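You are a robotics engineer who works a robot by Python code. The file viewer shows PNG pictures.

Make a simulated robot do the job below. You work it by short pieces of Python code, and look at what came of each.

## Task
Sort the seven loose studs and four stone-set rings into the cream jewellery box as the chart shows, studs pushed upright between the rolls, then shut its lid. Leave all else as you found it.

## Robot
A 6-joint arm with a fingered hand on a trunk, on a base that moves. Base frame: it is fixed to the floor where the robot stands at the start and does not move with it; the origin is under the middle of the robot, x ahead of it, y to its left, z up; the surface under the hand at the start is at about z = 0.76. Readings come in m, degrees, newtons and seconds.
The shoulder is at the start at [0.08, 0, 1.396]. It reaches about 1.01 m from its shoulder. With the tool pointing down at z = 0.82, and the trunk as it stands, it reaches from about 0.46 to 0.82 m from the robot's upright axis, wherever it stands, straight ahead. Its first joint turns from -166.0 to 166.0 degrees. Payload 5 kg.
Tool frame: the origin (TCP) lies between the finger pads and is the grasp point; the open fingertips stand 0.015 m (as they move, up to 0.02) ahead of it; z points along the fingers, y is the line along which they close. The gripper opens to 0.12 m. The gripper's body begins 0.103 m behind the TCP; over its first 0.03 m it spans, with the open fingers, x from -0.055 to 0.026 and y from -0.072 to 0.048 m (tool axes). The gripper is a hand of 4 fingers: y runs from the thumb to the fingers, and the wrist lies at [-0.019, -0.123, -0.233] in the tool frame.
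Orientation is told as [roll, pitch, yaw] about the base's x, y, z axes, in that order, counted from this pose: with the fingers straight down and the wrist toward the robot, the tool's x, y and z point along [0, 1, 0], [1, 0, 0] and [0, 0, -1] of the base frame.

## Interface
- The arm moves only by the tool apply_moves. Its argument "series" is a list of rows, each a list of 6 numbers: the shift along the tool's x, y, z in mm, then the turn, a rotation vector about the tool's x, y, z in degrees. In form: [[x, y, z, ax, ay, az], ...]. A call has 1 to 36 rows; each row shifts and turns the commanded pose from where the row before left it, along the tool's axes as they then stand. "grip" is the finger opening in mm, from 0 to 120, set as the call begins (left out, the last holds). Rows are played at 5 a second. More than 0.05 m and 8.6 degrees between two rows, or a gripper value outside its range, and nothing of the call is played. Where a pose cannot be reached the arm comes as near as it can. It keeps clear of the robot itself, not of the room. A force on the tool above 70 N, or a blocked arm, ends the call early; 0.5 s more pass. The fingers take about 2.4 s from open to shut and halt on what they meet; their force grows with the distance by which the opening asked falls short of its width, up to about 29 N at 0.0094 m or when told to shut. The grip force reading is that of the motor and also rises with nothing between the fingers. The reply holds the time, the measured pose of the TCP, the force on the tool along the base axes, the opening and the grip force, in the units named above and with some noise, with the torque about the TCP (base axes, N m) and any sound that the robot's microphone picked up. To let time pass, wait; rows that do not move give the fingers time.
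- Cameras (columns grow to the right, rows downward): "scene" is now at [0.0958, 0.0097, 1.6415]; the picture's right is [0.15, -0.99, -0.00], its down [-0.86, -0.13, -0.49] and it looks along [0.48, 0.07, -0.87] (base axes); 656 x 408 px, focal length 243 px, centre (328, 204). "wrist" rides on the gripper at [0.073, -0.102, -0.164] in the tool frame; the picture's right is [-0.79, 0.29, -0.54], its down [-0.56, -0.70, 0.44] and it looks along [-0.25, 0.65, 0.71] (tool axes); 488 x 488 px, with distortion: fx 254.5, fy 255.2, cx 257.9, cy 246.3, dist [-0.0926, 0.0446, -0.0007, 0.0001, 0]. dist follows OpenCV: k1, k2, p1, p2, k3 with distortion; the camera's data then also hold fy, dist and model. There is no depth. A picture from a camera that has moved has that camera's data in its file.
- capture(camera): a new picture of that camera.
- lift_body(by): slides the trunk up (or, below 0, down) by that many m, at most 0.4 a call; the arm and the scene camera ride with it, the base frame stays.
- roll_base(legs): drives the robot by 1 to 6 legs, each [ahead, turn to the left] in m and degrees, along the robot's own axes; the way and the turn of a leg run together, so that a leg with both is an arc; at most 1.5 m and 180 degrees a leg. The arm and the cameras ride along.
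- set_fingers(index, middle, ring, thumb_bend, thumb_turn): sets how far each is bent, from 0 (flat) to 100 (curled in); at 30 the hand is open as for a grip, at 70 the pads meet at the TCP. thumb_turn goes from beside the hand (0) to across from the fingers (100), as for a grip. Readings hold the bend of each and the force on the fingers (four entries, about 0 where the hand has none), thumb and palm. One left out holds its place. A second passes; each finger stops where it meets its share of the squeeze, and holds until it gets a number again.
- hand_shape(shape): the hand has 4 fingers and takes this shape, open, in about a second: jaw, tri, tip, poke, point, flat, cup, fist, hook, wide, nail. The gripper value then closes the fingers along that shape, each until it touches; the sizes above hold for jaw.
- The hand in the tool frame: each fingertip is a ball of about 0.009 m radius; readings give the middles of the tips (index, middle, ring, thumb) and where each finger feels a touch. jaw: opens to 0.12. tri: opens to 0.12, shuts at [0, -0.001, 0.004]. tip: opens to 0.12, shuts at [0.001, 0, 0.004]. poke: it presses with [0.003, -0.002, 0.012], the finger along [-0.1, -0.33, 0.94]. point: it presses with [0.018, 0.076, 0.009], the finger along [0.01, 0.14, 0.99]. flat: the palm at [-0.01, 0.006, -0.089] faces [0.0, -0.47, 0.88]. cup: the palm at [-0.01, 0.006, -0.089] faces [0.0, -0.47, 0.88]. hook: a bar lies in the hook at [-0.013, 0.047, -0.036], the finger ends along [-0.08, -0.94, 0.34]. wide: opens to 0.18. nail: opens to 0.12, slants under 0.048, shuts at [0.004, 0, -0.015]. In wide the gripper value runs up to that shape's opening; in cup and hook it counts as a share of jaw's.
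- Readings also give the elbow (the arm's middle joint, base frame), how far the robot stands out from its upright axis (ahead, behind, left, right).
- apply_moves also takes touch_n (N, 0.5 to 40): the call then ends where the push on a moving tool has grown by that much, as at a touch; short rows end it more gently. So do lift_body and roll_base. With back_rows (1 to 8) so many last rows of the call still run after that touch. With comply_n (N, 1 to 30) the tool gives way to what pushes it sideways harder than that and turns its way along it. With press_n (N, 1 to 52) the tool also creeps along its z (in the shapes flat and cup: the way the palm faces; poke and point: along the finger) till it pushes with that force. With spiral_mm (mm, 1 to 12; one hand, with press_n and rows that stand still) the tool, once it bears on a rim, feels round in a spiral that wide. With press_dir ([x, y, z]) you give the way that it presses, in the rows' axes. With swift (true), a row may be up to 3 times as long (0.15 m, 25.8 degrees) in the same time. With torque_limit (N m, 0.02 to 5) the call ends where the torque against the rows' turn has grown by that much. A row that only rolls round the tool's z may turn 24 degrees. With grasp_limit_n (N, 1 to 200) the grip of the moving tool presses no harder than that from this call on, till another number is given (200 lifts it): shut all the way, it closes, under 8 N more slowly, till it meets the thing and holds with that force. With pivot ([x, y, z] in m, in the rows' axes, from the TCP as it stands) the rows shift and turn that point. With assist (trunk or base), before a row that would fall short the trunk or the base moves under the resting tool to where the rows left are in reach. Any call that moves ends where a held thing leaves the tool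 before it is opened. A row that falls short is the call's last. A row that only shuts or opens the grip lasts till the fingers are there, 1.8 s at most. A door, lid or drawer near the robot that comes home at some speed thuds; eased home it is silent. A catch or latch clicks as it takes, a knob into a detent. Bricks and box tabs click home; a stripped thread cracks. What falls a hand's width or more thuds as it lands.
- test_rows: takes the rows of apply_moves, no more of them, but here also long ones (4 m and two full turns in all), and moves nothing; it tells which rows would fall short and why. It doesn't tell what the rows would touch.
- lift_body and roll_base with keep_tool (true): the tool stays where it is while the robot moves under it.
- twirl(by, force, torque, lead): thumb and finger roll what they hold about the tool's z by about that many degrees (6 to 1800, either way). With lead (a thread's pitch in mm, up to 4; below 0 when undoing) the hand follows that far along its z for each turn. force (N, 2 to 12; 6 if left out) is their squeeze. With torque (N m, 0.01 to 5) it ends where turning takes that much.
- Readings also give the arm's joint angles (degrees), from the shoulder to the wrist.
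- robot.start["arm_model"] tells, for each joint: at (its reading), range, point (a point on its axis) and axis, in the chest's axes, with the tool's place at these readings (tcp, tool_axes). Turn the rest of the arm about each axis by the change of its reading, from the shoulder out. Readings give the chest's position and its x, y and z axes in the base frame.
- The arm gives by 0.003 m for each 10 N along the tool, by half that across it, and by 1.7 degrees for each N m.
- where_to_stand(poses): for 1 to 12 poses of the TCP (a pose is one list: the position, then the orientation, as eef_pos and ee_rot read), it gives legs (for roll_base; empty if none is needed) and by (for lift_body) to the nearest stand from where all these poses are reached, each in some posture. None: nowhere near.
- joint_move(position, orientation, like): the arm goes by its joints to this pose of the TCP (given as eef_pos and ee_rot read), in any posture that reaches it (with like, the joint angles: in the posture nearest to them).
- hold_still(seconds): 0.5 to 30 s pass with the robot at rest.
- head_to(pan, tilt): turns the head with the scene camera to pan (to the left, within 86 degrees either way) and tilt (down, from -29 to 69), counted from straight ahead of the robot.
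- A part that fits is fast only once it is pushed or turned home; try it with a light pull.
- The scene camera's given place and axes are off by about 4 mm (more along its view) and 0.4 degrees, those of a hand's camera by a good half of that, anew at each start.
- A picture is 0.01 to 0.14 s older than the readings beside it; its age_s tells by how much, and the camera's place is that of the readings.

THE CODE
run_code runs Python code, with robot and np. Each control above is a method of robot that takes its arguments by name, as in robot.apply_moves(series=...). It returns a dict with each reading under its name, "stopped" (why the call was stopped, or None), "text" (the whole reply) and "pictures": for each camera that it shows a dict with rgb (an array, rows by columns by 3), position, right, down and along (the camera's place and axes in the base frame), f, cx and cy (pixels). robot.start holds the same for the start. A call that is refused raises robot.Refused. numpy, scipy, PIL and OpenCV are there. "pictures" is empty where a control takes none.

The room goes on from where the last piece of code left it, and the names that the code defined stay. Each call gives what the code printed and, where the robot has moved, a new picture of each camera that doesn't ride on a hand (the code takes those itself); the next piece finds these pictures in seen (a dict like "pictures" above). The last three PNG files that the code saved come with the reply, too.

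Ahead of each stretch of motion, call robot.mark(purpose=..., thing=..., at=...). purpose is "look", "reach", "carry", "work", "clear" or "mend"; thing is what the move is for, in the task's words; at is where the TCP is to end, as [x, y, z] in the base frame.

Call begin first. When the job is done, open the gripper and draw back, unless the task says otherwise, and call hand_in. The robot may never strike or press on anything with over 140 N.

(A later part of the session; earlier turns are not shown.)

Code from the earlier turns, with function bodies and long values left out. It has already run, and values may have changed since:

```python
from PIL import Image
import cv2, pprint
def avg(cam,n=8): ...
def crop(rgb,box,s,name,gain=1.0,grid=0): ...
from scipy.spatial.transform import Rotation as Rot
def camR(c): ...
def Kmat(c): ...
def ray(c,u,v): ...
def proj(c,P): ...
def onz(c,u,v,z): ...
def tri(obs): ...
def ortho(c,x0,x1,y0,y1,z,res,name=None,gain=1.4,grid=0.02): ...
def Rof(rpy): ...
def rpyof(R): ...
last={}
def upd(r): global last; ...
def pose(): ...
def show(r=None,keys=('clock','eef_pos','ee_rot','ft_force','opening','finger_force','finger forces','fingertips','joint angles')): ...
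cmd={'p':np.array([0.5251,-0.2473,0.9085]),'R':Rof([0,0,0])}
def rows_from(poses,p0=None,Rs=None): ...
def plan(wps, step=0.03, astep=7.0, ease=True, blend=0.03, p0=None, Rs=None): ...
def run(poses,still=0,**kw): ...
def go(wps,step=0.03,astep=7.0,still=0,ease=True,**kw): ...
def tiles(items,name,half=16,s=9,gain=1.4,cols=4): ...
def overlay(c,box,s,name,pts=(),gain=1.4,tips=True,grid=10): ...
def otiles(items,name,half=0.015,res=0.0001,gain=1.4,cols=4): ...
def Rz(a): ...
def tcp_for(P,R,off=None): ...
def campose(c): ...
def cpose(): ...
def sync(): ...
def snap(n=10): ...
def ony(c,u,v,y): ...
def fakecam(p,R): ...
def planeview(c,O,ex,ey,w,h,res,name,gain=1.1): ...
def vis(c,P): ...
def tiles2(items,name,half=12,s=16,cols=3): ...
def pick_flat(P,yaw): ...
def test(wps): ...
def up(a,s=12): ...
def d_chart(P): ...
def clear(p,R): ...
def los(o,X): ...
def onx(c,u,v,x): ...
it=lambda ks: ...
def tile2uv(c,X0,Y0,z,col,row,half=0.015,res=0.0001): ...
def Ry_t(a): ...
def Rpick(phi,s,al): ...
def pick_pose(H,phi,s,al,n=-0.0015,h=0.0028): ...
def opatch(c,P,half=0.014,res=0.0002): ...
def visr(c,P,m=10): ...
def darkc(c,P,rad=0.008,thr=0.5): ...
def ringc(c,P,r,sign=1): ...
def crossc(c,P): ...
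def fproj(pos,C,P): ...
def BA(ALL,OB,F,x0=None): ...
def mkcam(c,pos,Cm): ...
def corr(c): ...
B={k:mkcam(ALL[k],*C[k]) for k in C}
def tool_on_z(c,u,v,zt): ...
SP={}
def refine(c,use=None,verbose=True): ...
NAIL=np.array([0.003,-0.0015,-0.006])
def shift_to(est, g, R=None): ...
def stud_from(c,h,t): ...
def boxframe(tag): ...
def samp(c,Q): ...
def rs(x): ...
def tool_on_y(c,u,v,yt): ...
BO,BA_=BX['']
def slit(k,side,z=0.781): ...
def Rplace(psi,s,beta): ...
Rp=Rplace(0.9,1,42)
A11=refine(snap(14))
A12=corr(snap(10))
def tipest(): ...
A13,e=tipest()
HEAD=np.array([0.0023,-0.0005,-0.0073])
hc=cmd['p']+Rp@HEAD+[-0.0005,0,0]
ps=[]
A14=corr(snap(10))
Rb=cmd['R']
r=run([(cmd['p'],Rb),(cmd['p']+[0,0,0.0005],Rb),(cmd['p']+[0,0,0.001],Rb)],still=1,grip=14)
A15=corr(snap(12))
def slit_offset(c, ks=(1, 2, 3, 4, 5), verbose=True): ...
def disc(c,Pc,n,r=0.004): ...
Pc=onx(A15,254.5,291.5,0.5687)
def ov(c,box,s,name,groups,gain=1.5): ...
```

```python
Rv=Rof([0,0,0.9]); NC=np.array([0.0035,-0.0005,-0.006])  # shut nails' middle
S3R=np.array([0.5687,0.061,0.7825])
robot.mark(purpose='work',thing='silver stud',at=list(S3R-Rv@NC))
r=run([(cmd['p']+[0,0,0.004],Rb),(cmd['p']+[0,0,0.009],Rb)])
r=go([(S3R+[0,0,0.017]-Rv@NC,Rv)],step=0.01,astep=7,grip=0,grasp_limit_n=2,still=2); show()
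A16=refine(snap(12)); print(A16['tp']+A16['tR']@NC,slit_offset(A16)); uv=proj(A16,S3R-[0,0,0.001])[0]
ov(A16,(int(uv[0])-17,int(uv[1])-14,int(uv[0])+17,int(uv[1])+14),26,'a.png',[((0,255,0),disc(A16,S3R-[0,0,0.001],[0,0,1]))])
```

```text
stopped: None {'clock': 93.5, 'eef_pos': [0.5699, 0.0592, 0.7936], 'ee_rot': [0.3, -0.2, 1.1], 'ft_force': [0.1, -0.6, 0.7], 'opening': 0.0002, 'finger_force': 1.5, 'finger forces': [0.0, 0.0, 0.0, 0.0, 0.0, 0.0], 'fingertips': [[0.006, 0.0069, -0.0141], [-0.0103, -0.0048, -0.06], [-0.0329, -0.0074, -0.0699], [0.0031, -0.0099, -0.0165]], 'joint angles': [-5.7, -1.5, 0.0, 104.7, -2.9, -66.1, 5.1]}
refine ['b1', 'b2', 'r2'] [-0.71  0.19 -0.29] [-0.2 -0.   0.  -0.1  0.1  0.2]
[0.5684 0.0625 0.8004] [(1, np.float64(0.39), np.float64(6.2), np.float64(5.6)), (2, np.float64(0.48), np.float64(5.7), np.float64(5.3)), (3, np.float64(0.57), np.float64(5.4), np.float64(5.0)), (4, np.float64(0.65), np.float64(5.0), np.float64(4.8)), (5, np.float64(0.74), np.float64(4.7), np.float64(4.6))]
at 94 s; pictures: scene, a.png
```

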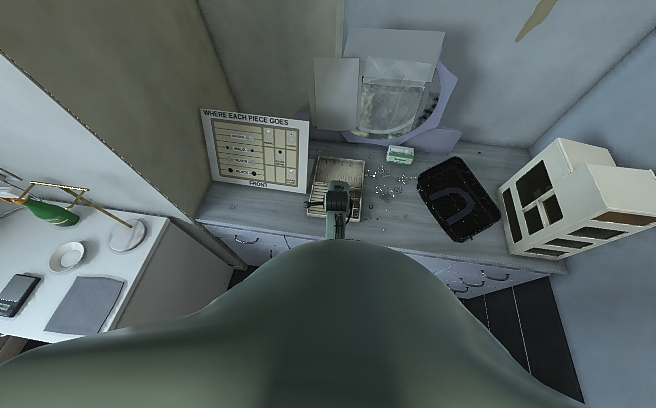

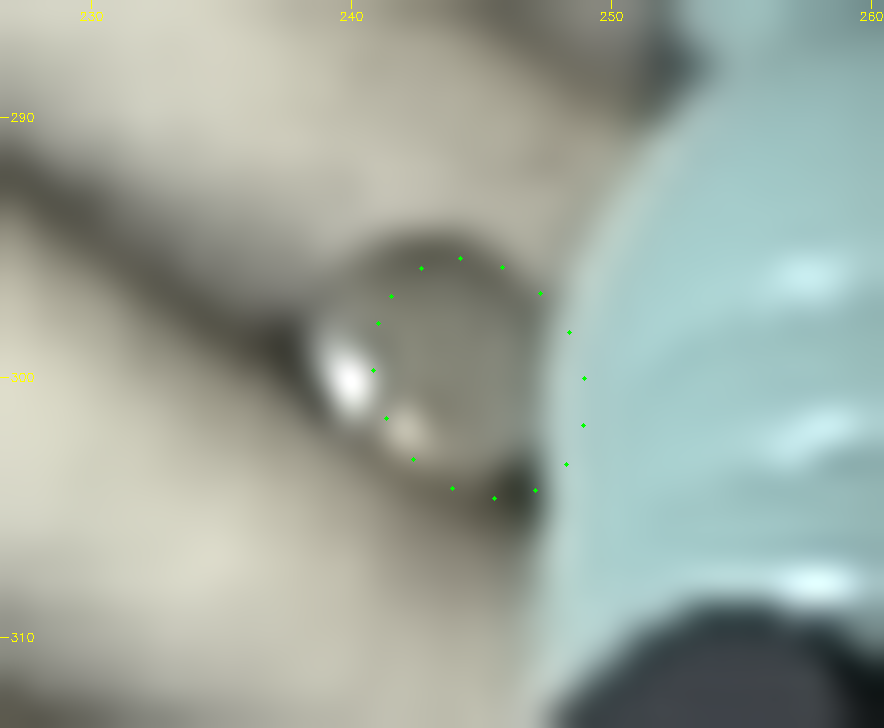

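```python
Pc,e=tri([(A15,254.5,291.5),(A16,243.1,299.2)]); print(Pc,e,onx(A16,243.1,299.2,0.5687))
Pc=np.array([0.5687,0.0625,0.7815]); est=A16['tp']+A16['tR']@NC
t=cmd['p']+(Pc-est); t0=t.copy()
r=run([(t+[0,0,z],Rv) for z in(0.012,0.007,0.004)])
r=run([(t+[0,0,z],Rv) for z in(0.003,0.002,0.001,0,-0.001,-0.002)],touch_n=3.0); show(); print(r.get('touch'))
A17=refine(snap(8)); print(A17['tp']+A17['tR']@NC)
overlay(A17,(230,270,285,315),14,'a.png',tips=False,gain=1.5)
```

```text
[0.567  0.0635 0.7834] [array([ 0.1, -0.3]), array([-0. ,  0.3])] [0.5687 0.0626 0.781 ]
STOP stopped in row 6: the force on the tool changed by as much as was asked; the commanded pose now lies on the row's line, as far along as the tool got
stopped: stopped in row 6: the force on the tool changed by as much as was asked; the commanded pose now lies on the row's line, as far along as the tool got {'clock': 96.3, 'eef_pos': [0.5693, 0.0585, 0.7753], 'ee_rot': [0.2, -0.2, 1.1], 'ft_force': [-1.6, 0.4, 1.4], 'opening': 0.0002, 'finger_force': 2.6, 'finger forces': [0.0, 0.0, 0.1, 0.0, 0.0, 0.0], 'fingertips': [[0.006, 0.0069, -0.0141], [-0.0103, -0.0048, -0.06], [-0.033, -0.0071, -0.0702], [0.0031, -0.0099, -0.0165]], 'joint angles': [-5.7, -1.6, 0.0, 101.6, -3.1, -63.0, 5.2]}
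None
refine ['b1', 'b2', 'bh', 'r2'] [1.07 0.07 0.67] [-1.2 -0.2  0.2 -0.2  0.4  0.2  0.2  0. ]
[0.5692 0.0617 0.7812]
at 96 s; pictures: scene, a.png
```

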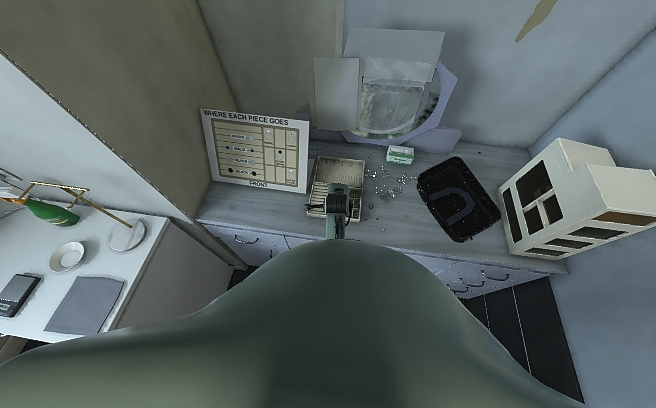

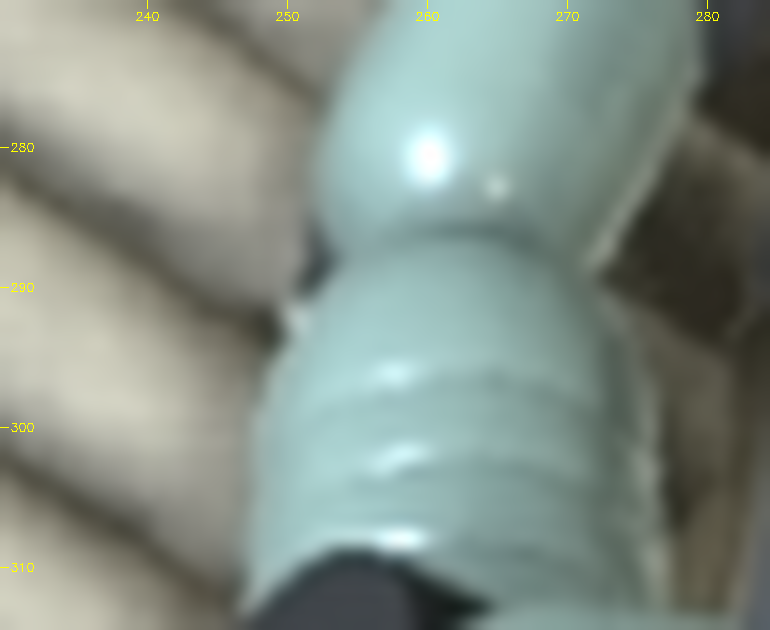

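```python
robot.mark(purpose='clear',thing='silver stud',at=[0.566,0.045,0.80])
p0=cmd['p'].copy()
r=go([(p0+[0,0,0.008],Rv),(p0+[-0.003,-0.012,0.02],Rv)],step=0.008,still=2); show()
A18=refine(snap(14)); print(slit_offset(A18)); uv=proj(A18,Pc)[0]
ov(A18,(int(uv[0])-17,int(uv[1])-14,int(uv[0])+17,int(uv[1])+14),26,'a.png',[((0,255,0),disc(A18,Pc,[0,0,1]))])
crop(A18['rgb'],(0,0,488,488),2.4,'b.png',1.2,40)
```

```text
stopped: None {'clock': 97.8, 'eef_pos': [0.5656, 0.0457, 0.7955], 'ee_rot': [0.2, -0.2, 1.1], 'ft_force': [-0.4, -0.5, -0.1], 'opening': 0.0002, 'finger_force': 1.7, 'finger forces': [0.1, 0.1, 0.1, 0.0, 0.1, 0.0], 'fingertips': [[0.006, 0.0069, -0.0141], [-0.0103, -0.0048, -0.06], [-0.033, -0.0071, -0.0702], [0.0031, -0.0099, -0.0165]], 'joint angles': [-3.8, -2.0, 0.0, 105.3, -1.8, -66.3, 3.1]}
refine ['b1', 'b2', 'r2'] [ 0.24 -0.12  0.33] [ 0.1 -0.  -0.1 -0.1  0.1  0. ]
[(1, np.float64(0.41), np.float64(6.5), np.float64(5.5)), (2, np.float64(0.49), np.float64(6.0), np.float64(5.2)), (3, np.float64(0.58), np.float64(5.6), np.float64(5.0)), (4, np.float64(0.66), np.float64(5.4), np.float64(4.7)), (5, np.float64(0.75), np.float64(5.0), np.float64(4.6))]
at 98 s; pictures: scene, a.png, b.png
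```

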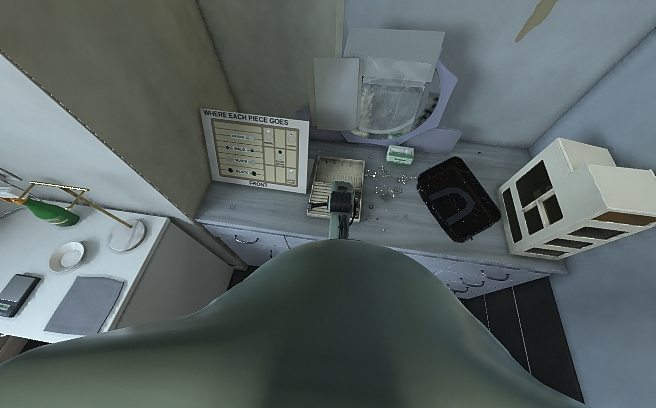

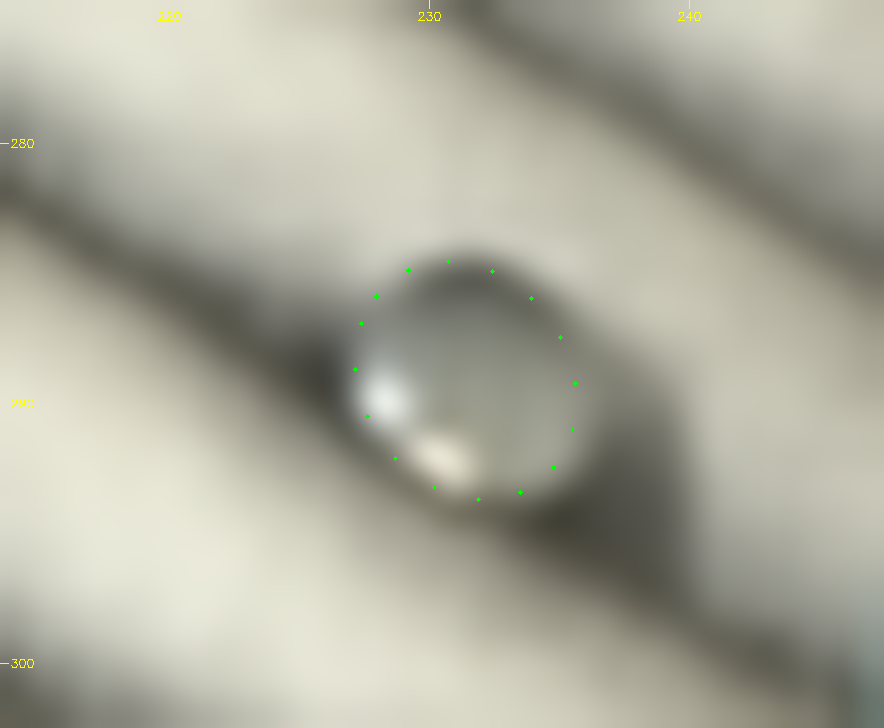

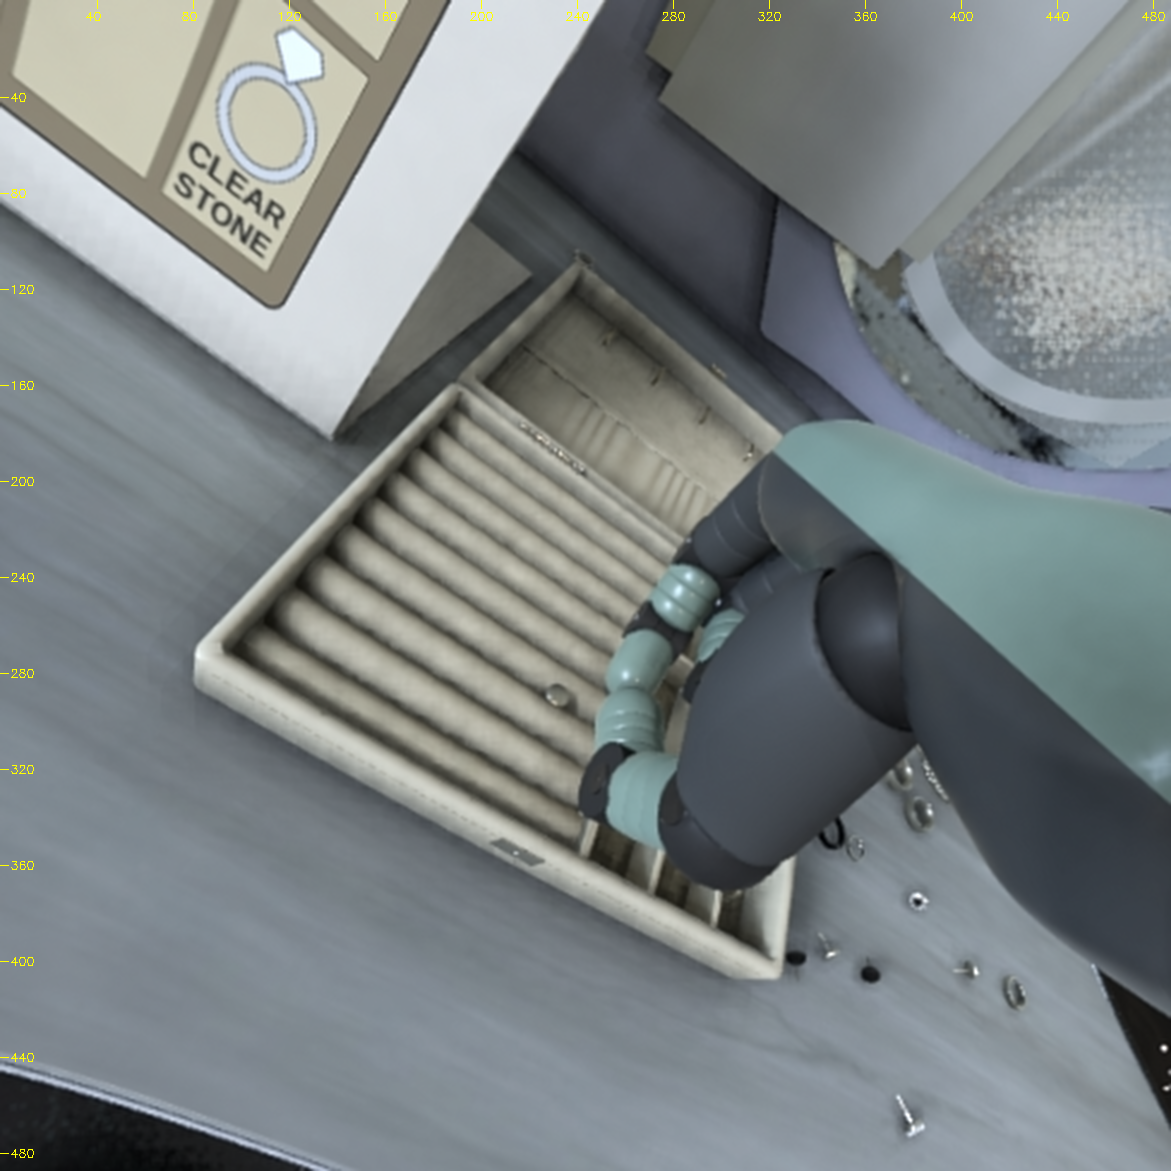

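```python
print(stud_from(A18,(379.3,470),(373.5,456.5)),SP['halo2'])
def resync(c=None):
    c=c or refine(snap(4),verbose=False); cmd['p']=c['tp'].copy(); cmd['R']=c['tR'].copy()
def look_pinch(name='a.png',H=None,n=14):
    c=refine(snap(n)); pts=[c['tp']+c['tR']@NAIL]+([H] if H is not None else [])
    print('nail',pts[0],rpyof(c['tR'])); overlay(c,(235,272,285,312),20,name,tips=False,pts=pts,gain=1.8); return c
resync(A18)
H,phi=SP['halo2']; g,R=pick_pose(H,phi,1,28,n=0.0025,h=0.0027)
robot.mark(purpose='reach',thing='halo stud',at=list(g))
r=go([([0.53,-0.07,0.825],Rpick(phi+30,1,14)),(g+[0,0,0.035],R),(g+[0,0,0.004],R)],step=0.03,grip=18,still=3); show()
C1=look_pinch(H=H)
```

```text
(array([ 0.5002, -0.1522,  0.7637]), np.float64(23.105141341239392), np.float64(0.010036380106398722)) (array([ 0.501 , -0.153 ,  0.7637]), np.float64(31.408265880114424))
stopped: None {'clock': 100.9, 'eef_pos': [0.5024, -0.1525, 0.7595], 'ee_rot': [28.2, 0.2, -58.6], 'ft_force': [0.6, 0.6, 0.0], 'opening': 0.0161, 'finger_force': 0.0, 'finger forces': [0.0, 0.0, 0.0, 0.1, 0.0, 0.0], 'fingertips': [[0.0036, 0.0177, -0.0152], [-0.0102, -0.0055, -0.0563], [-0.0329, -0.0077, -0.0659], [0.0031, -0.0195, -0.0154]], 'joint angles': [24.4, -14.5, 0.0, 105.0, -2.0, -45.4, 44.6]}
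refine ['b1', 'b2', 'bd', 'bh', 'c01', 'c11', 'r2'] [0.21 0.97 0.25] [-0.4 -0.2  0.2 -0.5  0.  -0.2  0.1  0.  -0.   0.3  0.   0.3 -0.2  0. ]
nail [ 0.5036 -0.1515  0.7671] [ 28.0774   0.1423 -58.5622]
at 101 s; pictures: scene, a.png
```

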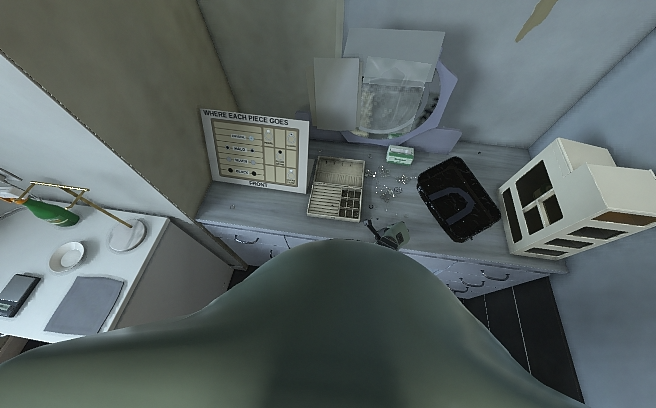

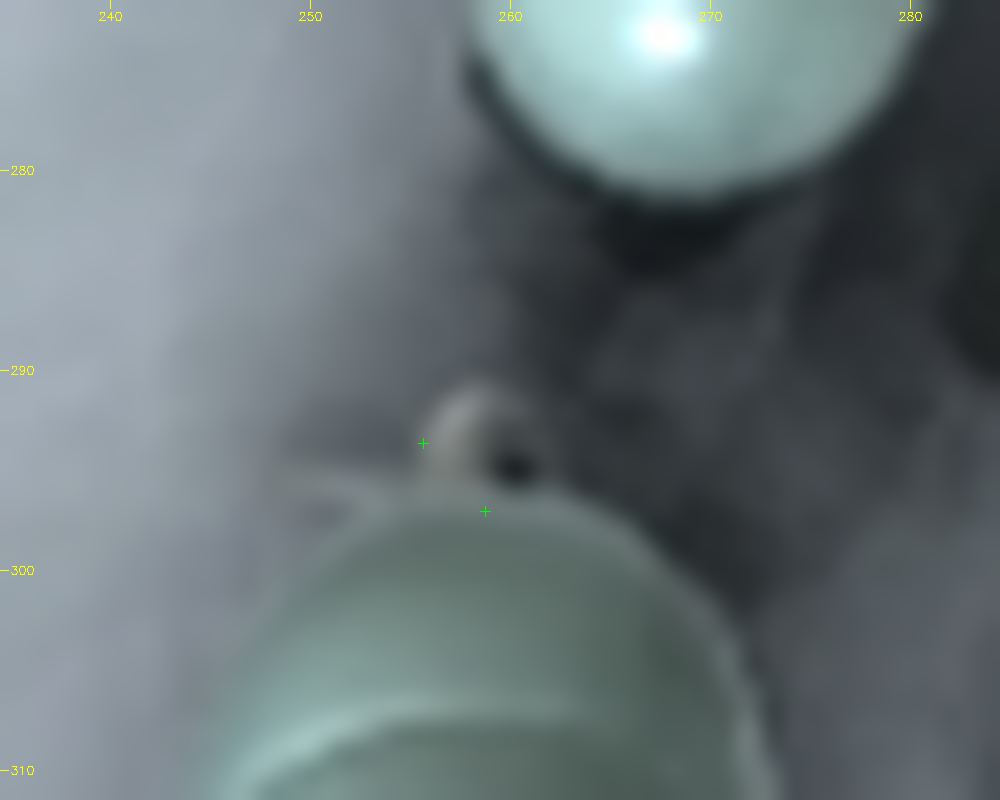

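```python
def finish_pick(c,H,phi,s=1,al=28,n=0.0025,h=0.0027,lim=2,keepR=True,name='a.png'):
    g,R=pick_pose(H,phi,s,al,n=n,h=h); dR=R@c['tR'].T; d=g-c['tp']; print('move',d,np.degrees(Rot.from_matrix(dR).magnitude()))
    Rc=dR@cmd['R']; t=cmd['p']+d
    r=run([(t+[0,0,-d[2]*0.45],Rc),(t,Rc)] if np.degrees(Rot.from_matrix(dR).magnitude())<8 else plan([(t+[0,0,-d[2]*0.6],Rc),(t,Rc)],step=0.003,astep=6,ease=False),still=2)
    print('down',r['finger forces'],r.get('mean force'))
    c1=refine(snap(6),verbose=False); print('nail-H',(c1['tp']+c1['tR']@NAIL-H)*1000)
    r=run([],still=3,grip=0,grasp_limit_n=lim); print('closed',r['opening'],r['finger forces'],r.get('touch'))
    c2=mkcam(snap(8),c1['position'],camR(c1))
    overlay(c1,(235,272,285,312),12,'t1.png',tips=False,pts=[H],gain=1.8); overlay(c2,(235,272,285,312),12,'t2.png',tips=False,gain=1.8)
    Image.fromarray(np.hstack([np.array(Image.open('t1.png')),np.array(Image.open('t2.png'))])).save(name)
    import os; os.remove('t1.png'); os.remove('t2.png')
    return c1,c2
H,ph,L=stud_from(C1,(258.4,296.0),(248,295.3)); print(H,ph,L)
C2,C3=finish_pick(C1,H,30)
```

```text
[ 0.5019 -0.1534  0.7637] 34.14916264083431 0.008967495708093487
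move [ 0.0005 -0.0007 -0.0044] 1.446844042771178
down [0.0, 0.0, 0.0, 0.1, 0.3, 0.0] [-0.39, 0.02, 0.22]
nail-H [ 2.4792  1.5539 -0.3411]
closed 0.0011 [2.5, 0.1, 0.0, 0.1, 2.4, 0.0] [[0.0028, 0.0022, -0.009], None, None, [0.0014, -0.0068, -0.0078]]
at 104 s; pictures: scene, a.png
```

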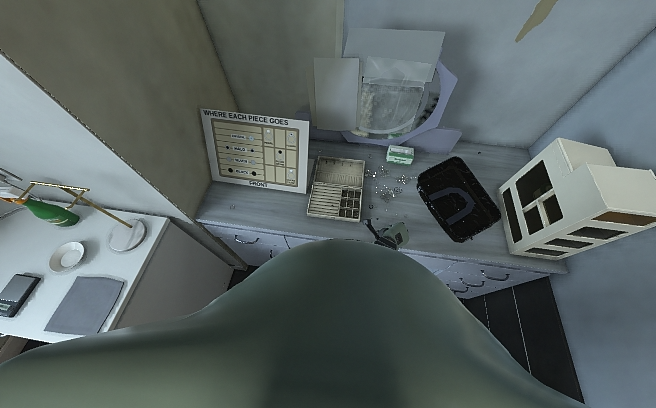

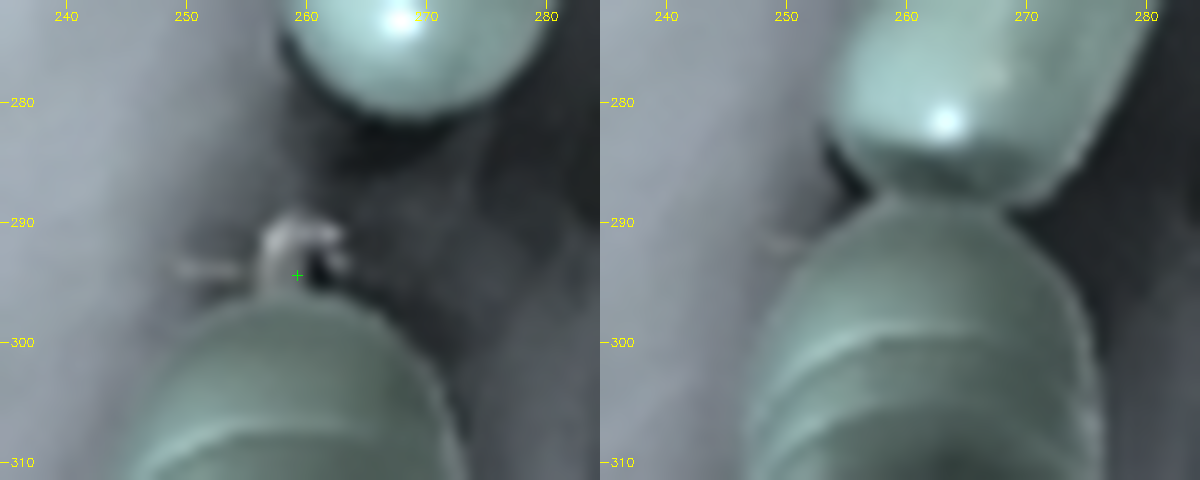

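```python
def tip_tool(c,u,v): return c['tR'].T@(onz(c,u,v,0.7604)-c['tp'])
TIP=tip_tool(C3,247.8,291.4); print(TIP)
def carry(tgt,Rp,via,TIP,hover=0.005,lift=None):
    g=tgt-Rp@TIP; p0=cmd['p'].copy(); R=cmd['R']
    ps=[(p0+[0,0,0.004],R),(p0+[0,0,0.013],R)]
    ps+=plan([(p0+[0,0,0.035],R)]+via+[(g+[0,0,0.028],Rp),(g+[0,0,hover],Rp)],step=0.03,astep=7.5,p0=ps[-1][0],Rs=R)
    r=run(ps,still=3); print(r['opening'],r['finger forces'],r.get('touch')); return g
cmd['p']=C2['tp'].copy(); cmd['R']=C2['tR'].copy()
tgt=slit(5,'R'); Rp=Rplace(0.9,1,38)
robot.mark(purpose='carry',thing='halo stud',at=list(tgt-Rp@TIP-[0,0,0.004]))
carry(tgt,Rp,[([0.55,-0.07,0.83],Rof([0,0,-30]))],TIP)
C4=corr(snap(16)); print(C4['tp']+C4['tR']@TIP,np.array(last['eef_pos'])+Rof(last['ee_rot'])@TIP,tgt); print(slit_offset(C4))
overlay(C4,(205,260,285,335),13,'a.png',tips=False,pts=[tgt+[0,y,-0.001] for y in(-0.01,0,0.01)],gain=1.4)
```

```text
[ 0.0076  0.     -0.0002]
0.001 [2.0, 0.1, 0.0, 0.1, 2.0, 0.0] [[0.0026, 0.0019, -0.0074], None, None, [0.0014, -0.0061, -0.0072]]
[0.5984 0.0609 0.7819] [0.5981 0.0606 0.7834] [0.5996 0.0619 0.781 ]
[(1, np.float64(0.44), np.float64(6.2), np.float64(5.4)), (2, np.float64(0.61), np.float64(5.5), np.float64(4.9)), (3, np.float64(0.78), np.float64(4.9), np.float64(4.5)), (4, np.float64(0.95), np.float64(4.6), np.float64(4.2)), (5, np.float64(1.12), np.float64(4.0), np.float64(4.0))]
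at 108 s; pictures: scene, a.png
```

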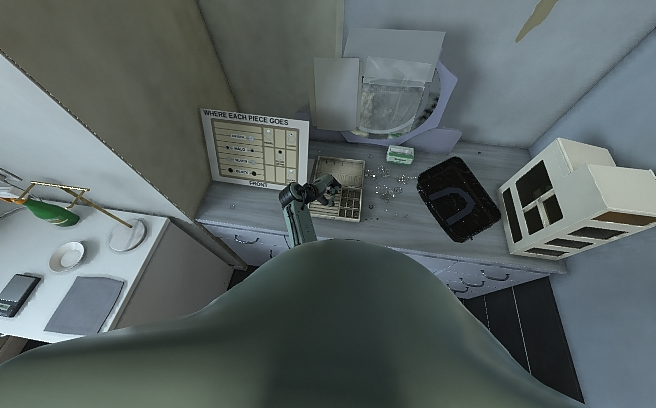

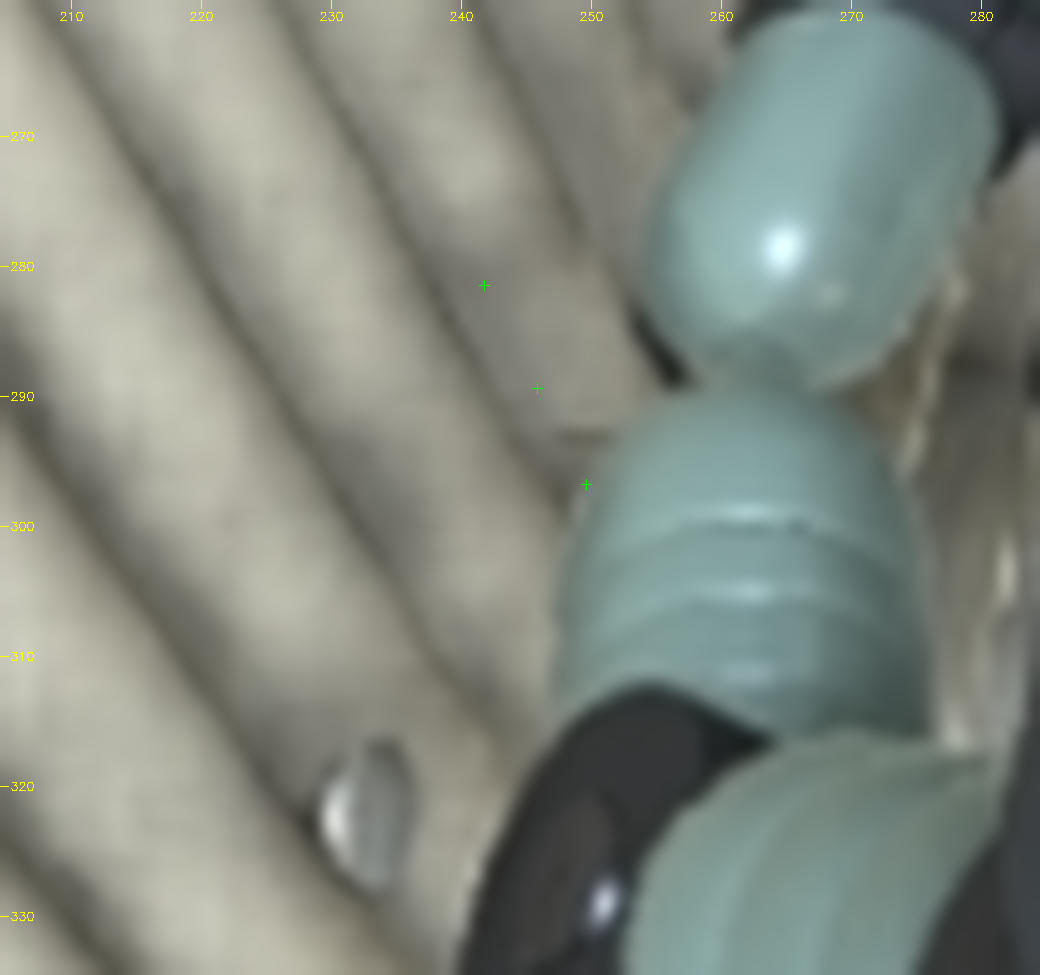

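```python
def est_pose(c): 
    return (c['tp']+np.array(last['eef_pos']))/2
def insert(c,tgt,psi,HEAD,s=1,b0=38,b1=30,zh=0.7838,tip=None,est=None):
    est=est_pose(c) if est is None else est
    off=cmd['p']-est; dR=cmd['R']@c['tR'].T
    h0=est+c['tR']@HEAD; ps=[]
    zs=[h0[2],*np.linspace(h0[2],zh,max(3,int(np.ceil((h0[2]-zh)/0.002)))+1)[1:]]
    for i,z in enumerate(zs):
        f=np.clip((0.789-z)/(0.789-zh),0,1); Rb=Rplace(psi,s,b0+(b1-b0)*f)
        ps.append((np.array([tgt[0],tgt[1],z])-Rb@HEAD+off,dR@Rb))
    r=run(ps,still=3); print(r['finger forces'],r.get('touch'),r.get('mean force'))
    c2=corr(snap(6)); print('head',c2['tp']+c2['tR']@HEAD,np.array(last['eef_pos'])+Rof(last['ee_rot'])@HEAD)
    return c2
HEAD=np.array([0.002,-0.0016,-0.0076])
robot.mark(purpose='work',thing='halo stud',at=list(tgt+[0,0,0.003]-Rplace(0.9,1,30)@HEAD))
C5=insert(C4,tgt,0.9,HEAD,zh=0.7845)
overlay(C5,(230,270,285,315),16,'a.png',tips=False,gain=1.5); print(slit_offset(C5))
```

```text
[3.9, 0.0, 0.0, 0.1, 2.4, 0.0] [[0.0053, 0.0042, -0.0076], None, None, [0.0006, -0.0059, -0.0075]] [-0.43, 0.12, 1.46]
head [0.599  0.0617 0.7856] [0.5999 0.0611 0.7856]
[(1, np.float64(0.37), np.float64(5.0), np.float64(5.7)), (2, np.float64(0.52), np.float64(4.2), np.float64(5.1)), (3, np.float64(0.66), np.float64(3.7), np.float64(4.7)), (4, np.float64(0.81), np.float64(3.5), np.float64(4.4)), (5, np.float64(0.95), np.float64(3.1), np.float64(4.2))]
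at 109 s; pictures: scene, a.png
```

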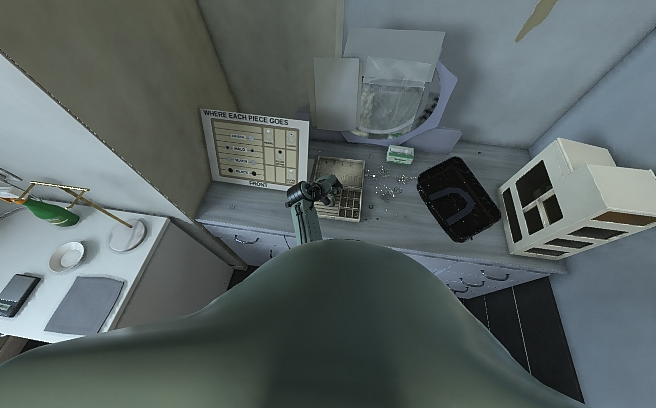

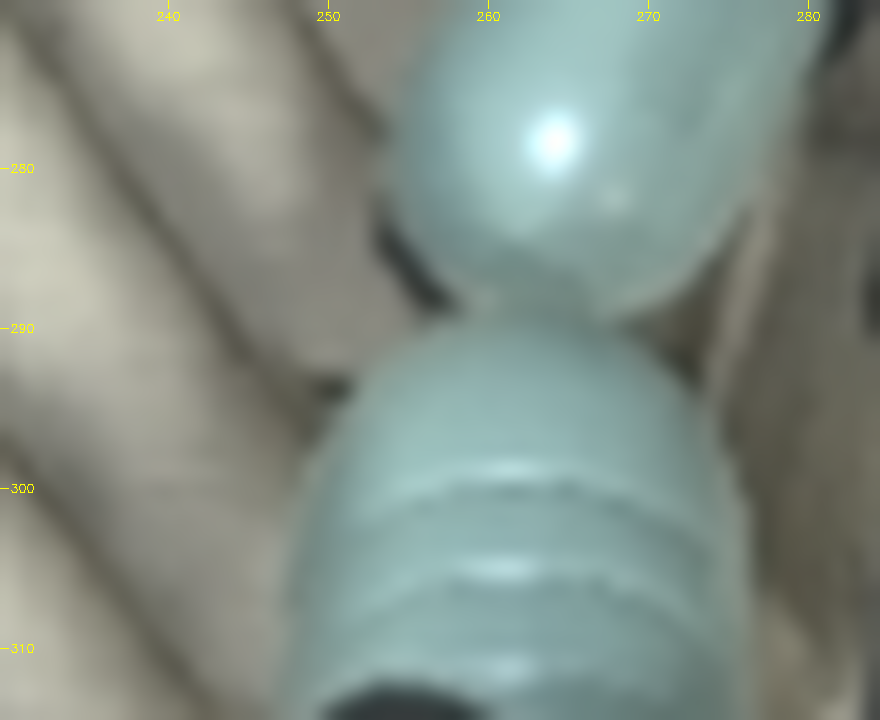

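```python
def release(name='a.png',op=12):
    Rb=cmd['R']; p=cmd['p'].copy()
    r=run([(p,Rb),(p+[0,0,0.0005],Rb),(p+[0,0,0.001],Rb)],still=1,grip=op); print(r['opening'],r['finger forces'])
    c=corr(snap(12)); overlay(c,(230,270,285,315),16,name,tips=False,gain=1.5); return c
robot.mark(purpose='clear',thing='halo stud',at=list(cmd['p']+[0,0,0.006]))
C6=release(); print(slit_offset(C6))
```

```text
0.0127 [0.1, 0.1, 0.0, 0.1, 0.0, 0.0]
[(1, np.float64(0.37), np.float64(5.0), np.float64(5.7)), (2, np.float64(0.52), np.float64(4.3), np.float64(5.1)), (3, np.float64(0.66), np.float64(3.8), np.float64(4.7)), (4, np.float64(0.81), np.float64(3.5), np.float64(4.4)), (5, np.float64(0.95), np.float64(3.0), np.float64(4.2))]
at 111 s; pictures: scene, a.png
```

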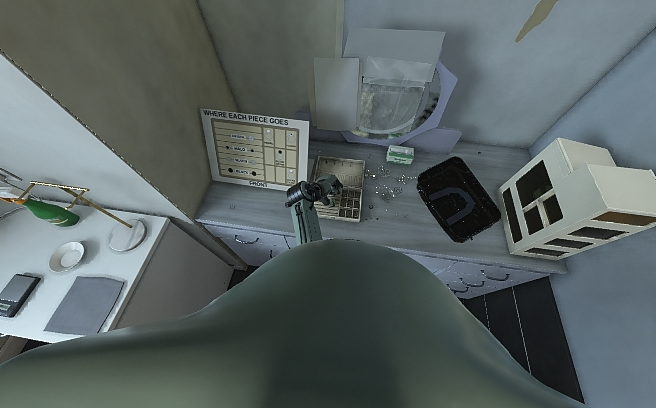

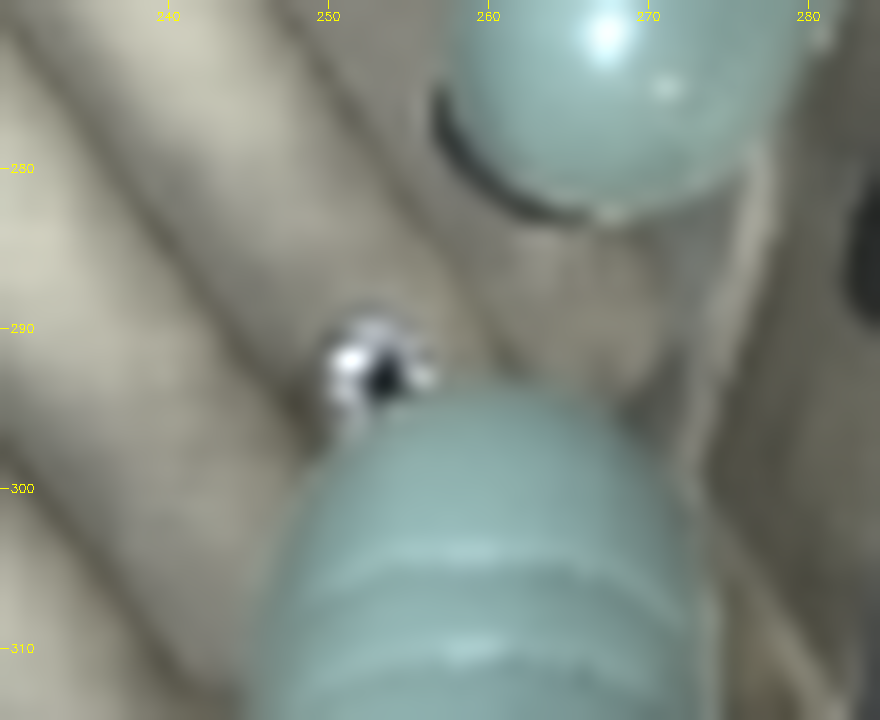

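```python
def press_home(c,Pc,psi,s=1,b=0,away=(0,-0.012,0.022)):
    off=cmd['p']-est_pose(c); dR=cmd['R']@c['tR'].T; Rv=Rplace(psi,s,b); Rc=dR@Rv
    t=np.array([Pc[0],Pc[1],0.7815])-Rv@NC+off
    run([(cmd['p']+[0,0,0.003],cmd['R']),(cmd['p']+[0,0,0.007],cmd['R'])])
    ps=plan([(t+[0,0,0.008],Rc)],step=0.01,astep=8,ease=False)+[(t+[0,0,0.005],Rc)]
    run(ps,grip=0,grasp_limit_n=2)
    r=run([(t+[0,0,z],Rc) for z in(0.0035,0.002,0.0008,-0.0004,-0.0016,-0.0028)],touch_n=2.5); print(r['ft_force'],r['finger forces'])
    cp=corr(snap(4)); print('nail at',cp['tp']+cp['tR']@NC,np.array(last['eef_pos'])+Rof(last['ee_rot'])@NC)
    p0=cmd['p'].copy(); Rc=cmd['R']
    go([(p0+[0,0,0.008],Rc),(p0+np.array(away),Rc)],step=0.008,still=1)
    c=refine(snap(14)); return c
def show_studs(c,L,name,half=14,s=12):
    T=[]
    for Pc in L:
        uv=proj(c,Pc)[0]
        if not visr(c,Pc,3): continue
        ov(c,(int(uv[0])-half,int(uv[1])-half,int(uv[0])+half,int(uv[1])+half),s,name,[((0,255,0),disc(c,Pc,[0,0,1]))],1.4); T.append(np.array(Image.open(name)))
    Image.fromarray(np.hstack(T)).save(name)
Pc=onx(C6,253,293.8,tgt[0]-0.0013); print(Pc); Pc=np.array([tgt[0],Pc[1],0.7817])
robot.mark(purpose='work',thing='halo stud',at=list(Pc-Rof([0,0,0.9])@NC))
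C7=press_home(C6,Pc,0.9)
DONE={'silvR':np.array([0.5687,0.0622,0.7815]),'haloR':Pc}
show_studs(C7,DONE.values(),'a.png',s=18); crop(C7['rgb'],(300,330,460,488),7,'b.png',1.5,20)
```

```text
[0.5983 0.0625 0.7822]
[-0.9, -0.1, 1.8] [0.1, 0.0, 0.1, 0.0, 0.0, 0.0]
nail at [0.5998 0.0643 0.782 ] [0.6017 0.0643 0.7814]
refine ['b1', 'b2', 'bd', 'bh', 'r2'] [ 0.4  -0.1  -0.29] [-0.1 -0.1 -0.1 -0.4  0.3  0.3  0.1  0.1 -0.1  0.1]
at 116 s; pictures: scene, a.png, b.png
```

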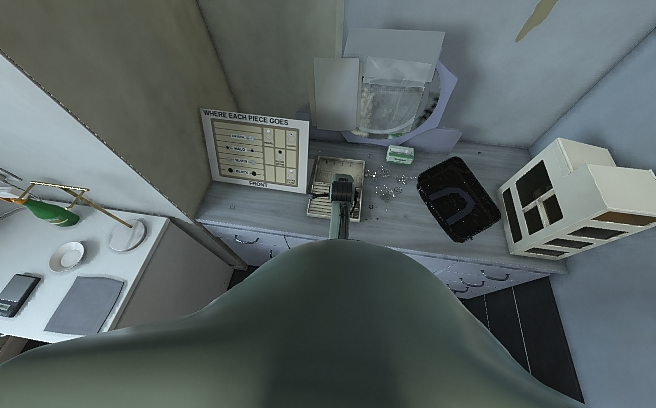

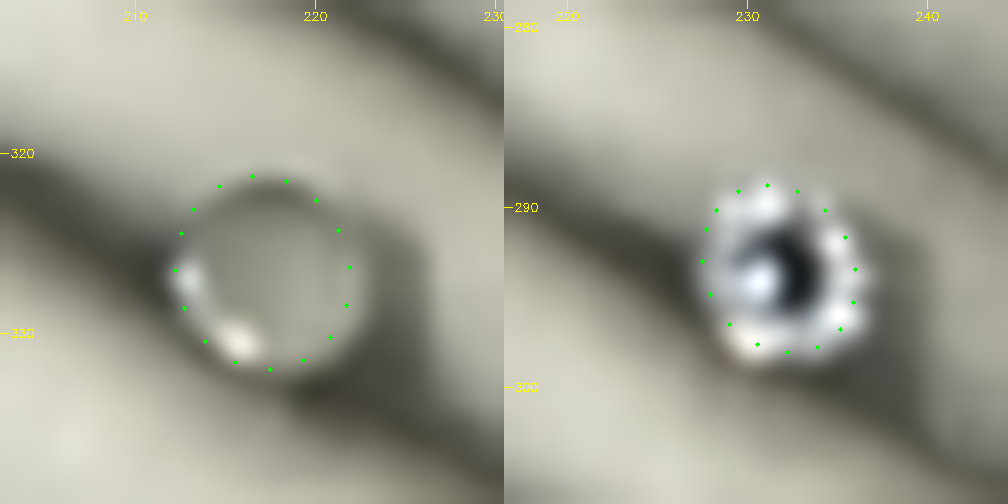

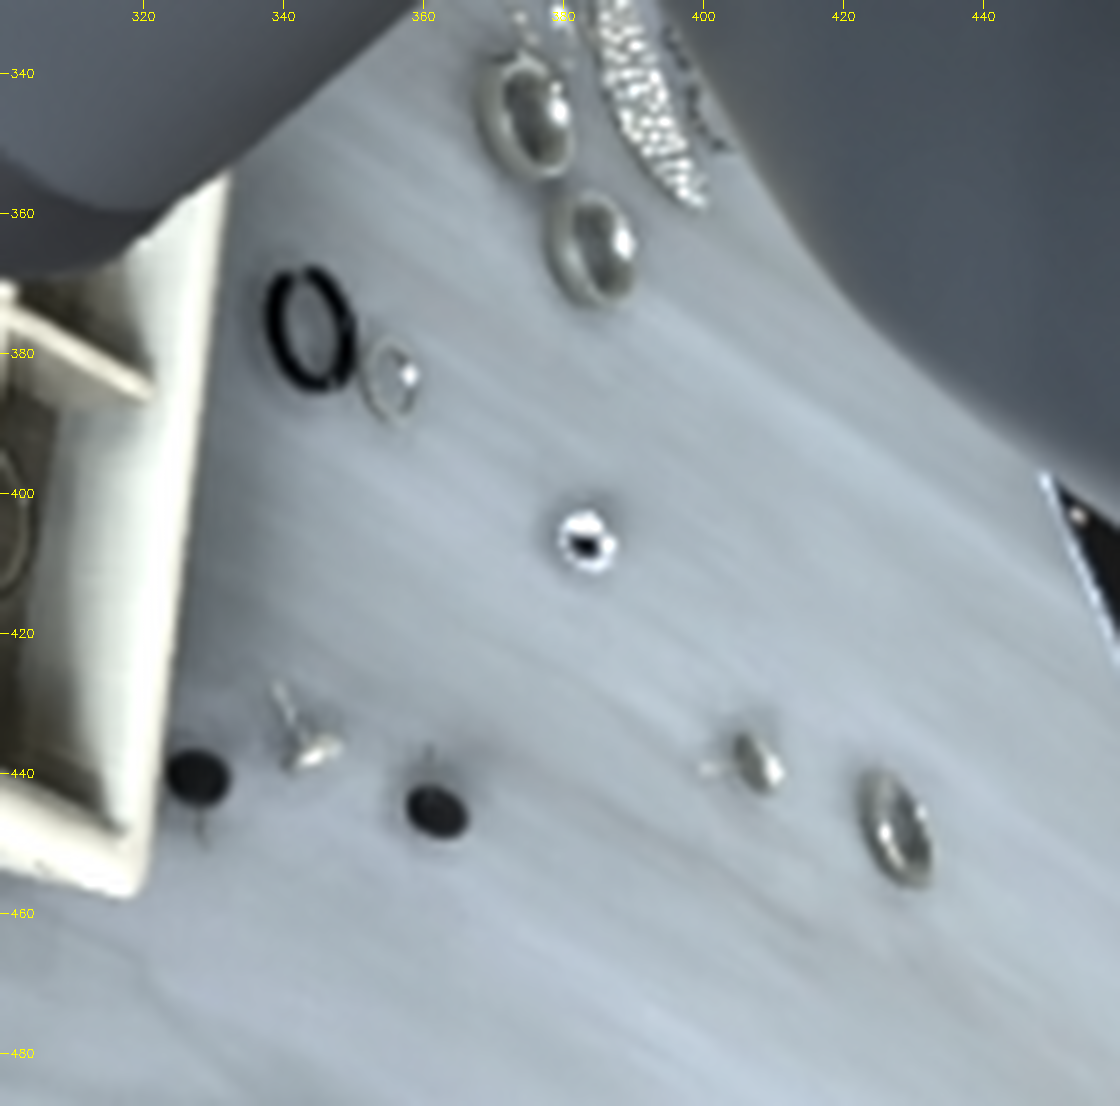

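```python
resync(C7)
H,phi=SP['crys']; g,R=pick_pose(H,phi,1,28,n=0.0025,h=0.0027)
robot.mark(purpose='reach',thing='crystal stud',at=list(g))
r=go([([0.585,-0.08,0.825],Rpick(phi-12,1,14)),(g+[0,0,0.035],R),(g+[0,0,0.005],R)],step=0.03,grip=20,still=3); show()
D1=look_pinch(H=H)
```

```text
stopped: None {'clock': 119.0, 'eef_pos': [0.5744, -0.1968, 0.7608], 'ee_rot': [28.2, 0.0, 23.7], 'ft_force': [0.2, -0.4, -0.3], 'opening': 0.02, 'finger_force': 0.1, 'finger forces': [0.0, 0.1, 0.1, 0.0, 0.1, 0.0], 'fingertips': [[0.0037, 0.0196, -0.0144], [-0.0125, -0.0041, -0.0559], [-0.0333, -0.0081, -0.0661], [0.0027, -0.0196, -0.0161]], 'joint angles': [39.9, 30.4, 0.0, 47.8, 45.1, -85.7, -60.7]}
refine ['b1', 'b2', 'bh', 'c00', 'c01', 'c10', 'c11'] [-0.88  0.97  0.1 ] [-0.   0.3 -0.5 -0.3 -0.   0.1  0.  -0.1  0.1 -0.   0.1  0.   0.  -0. ]
nail [ 0.5721 -0.1972  0.7682] [28.1108 -0.0127 23.7809]
at 119 s; pictures: scene, a.png
```

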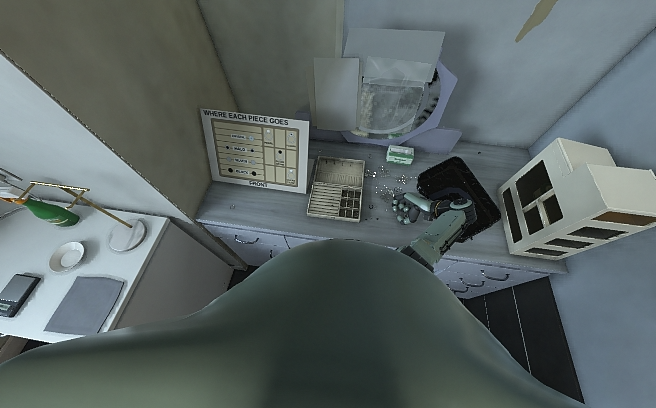

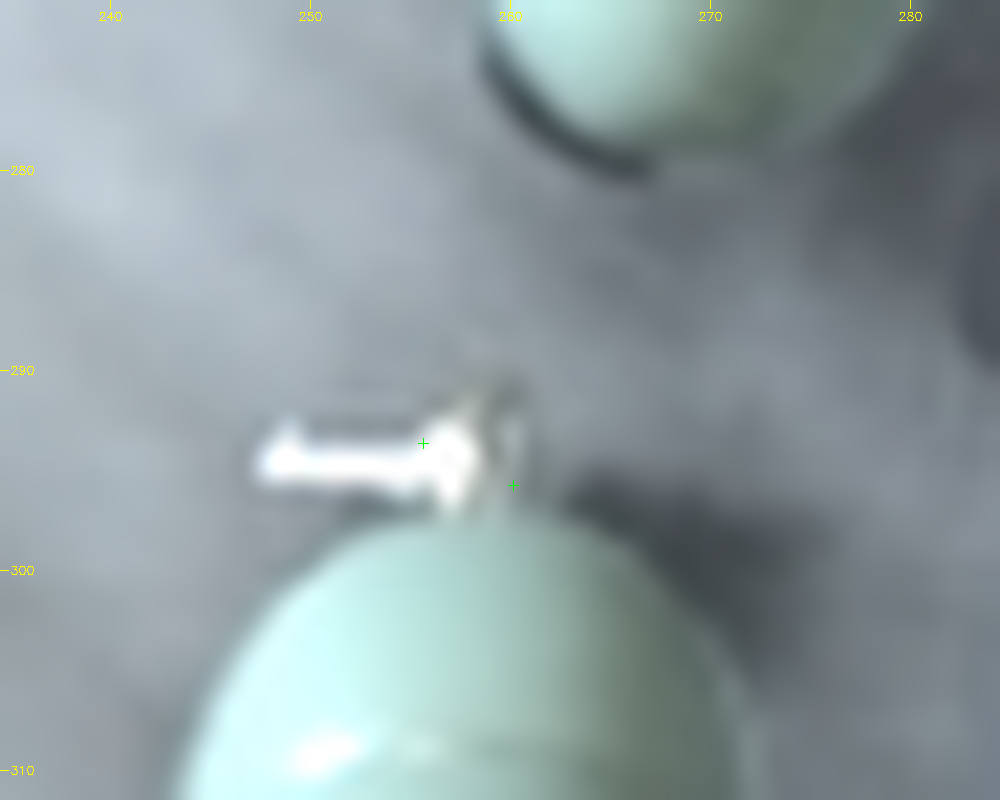

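```python
H,ph,L=stud_from(D1,(258.6,294.8),(247.6,294.6)); print(H,ph,L)
D2,D3=finish_pick(D1,H,115,n=0.0028)
```

```text
[ 0.5753 -0.1982  0.7637] 120.33686782515913 0.009380183133152812
move [ 0.002   0.0015 -0.0055] 1.2241825423451502
down [0.0, 0.1, 0.0, 0.0, 1.4, 0.1] [0.0, -0.15, 1.97]
nail-H [-1.1217  3.0427 -1.047 ]
closed 0.0027 [1.6, 0.0, 0.0, 0.0, 1.6, 0.1] [[0.0017, 0.0007, -0.0084], None, None, [0.0018, -0.008, -0.0097]]
at 122 s; pictures: scene, a.png
```

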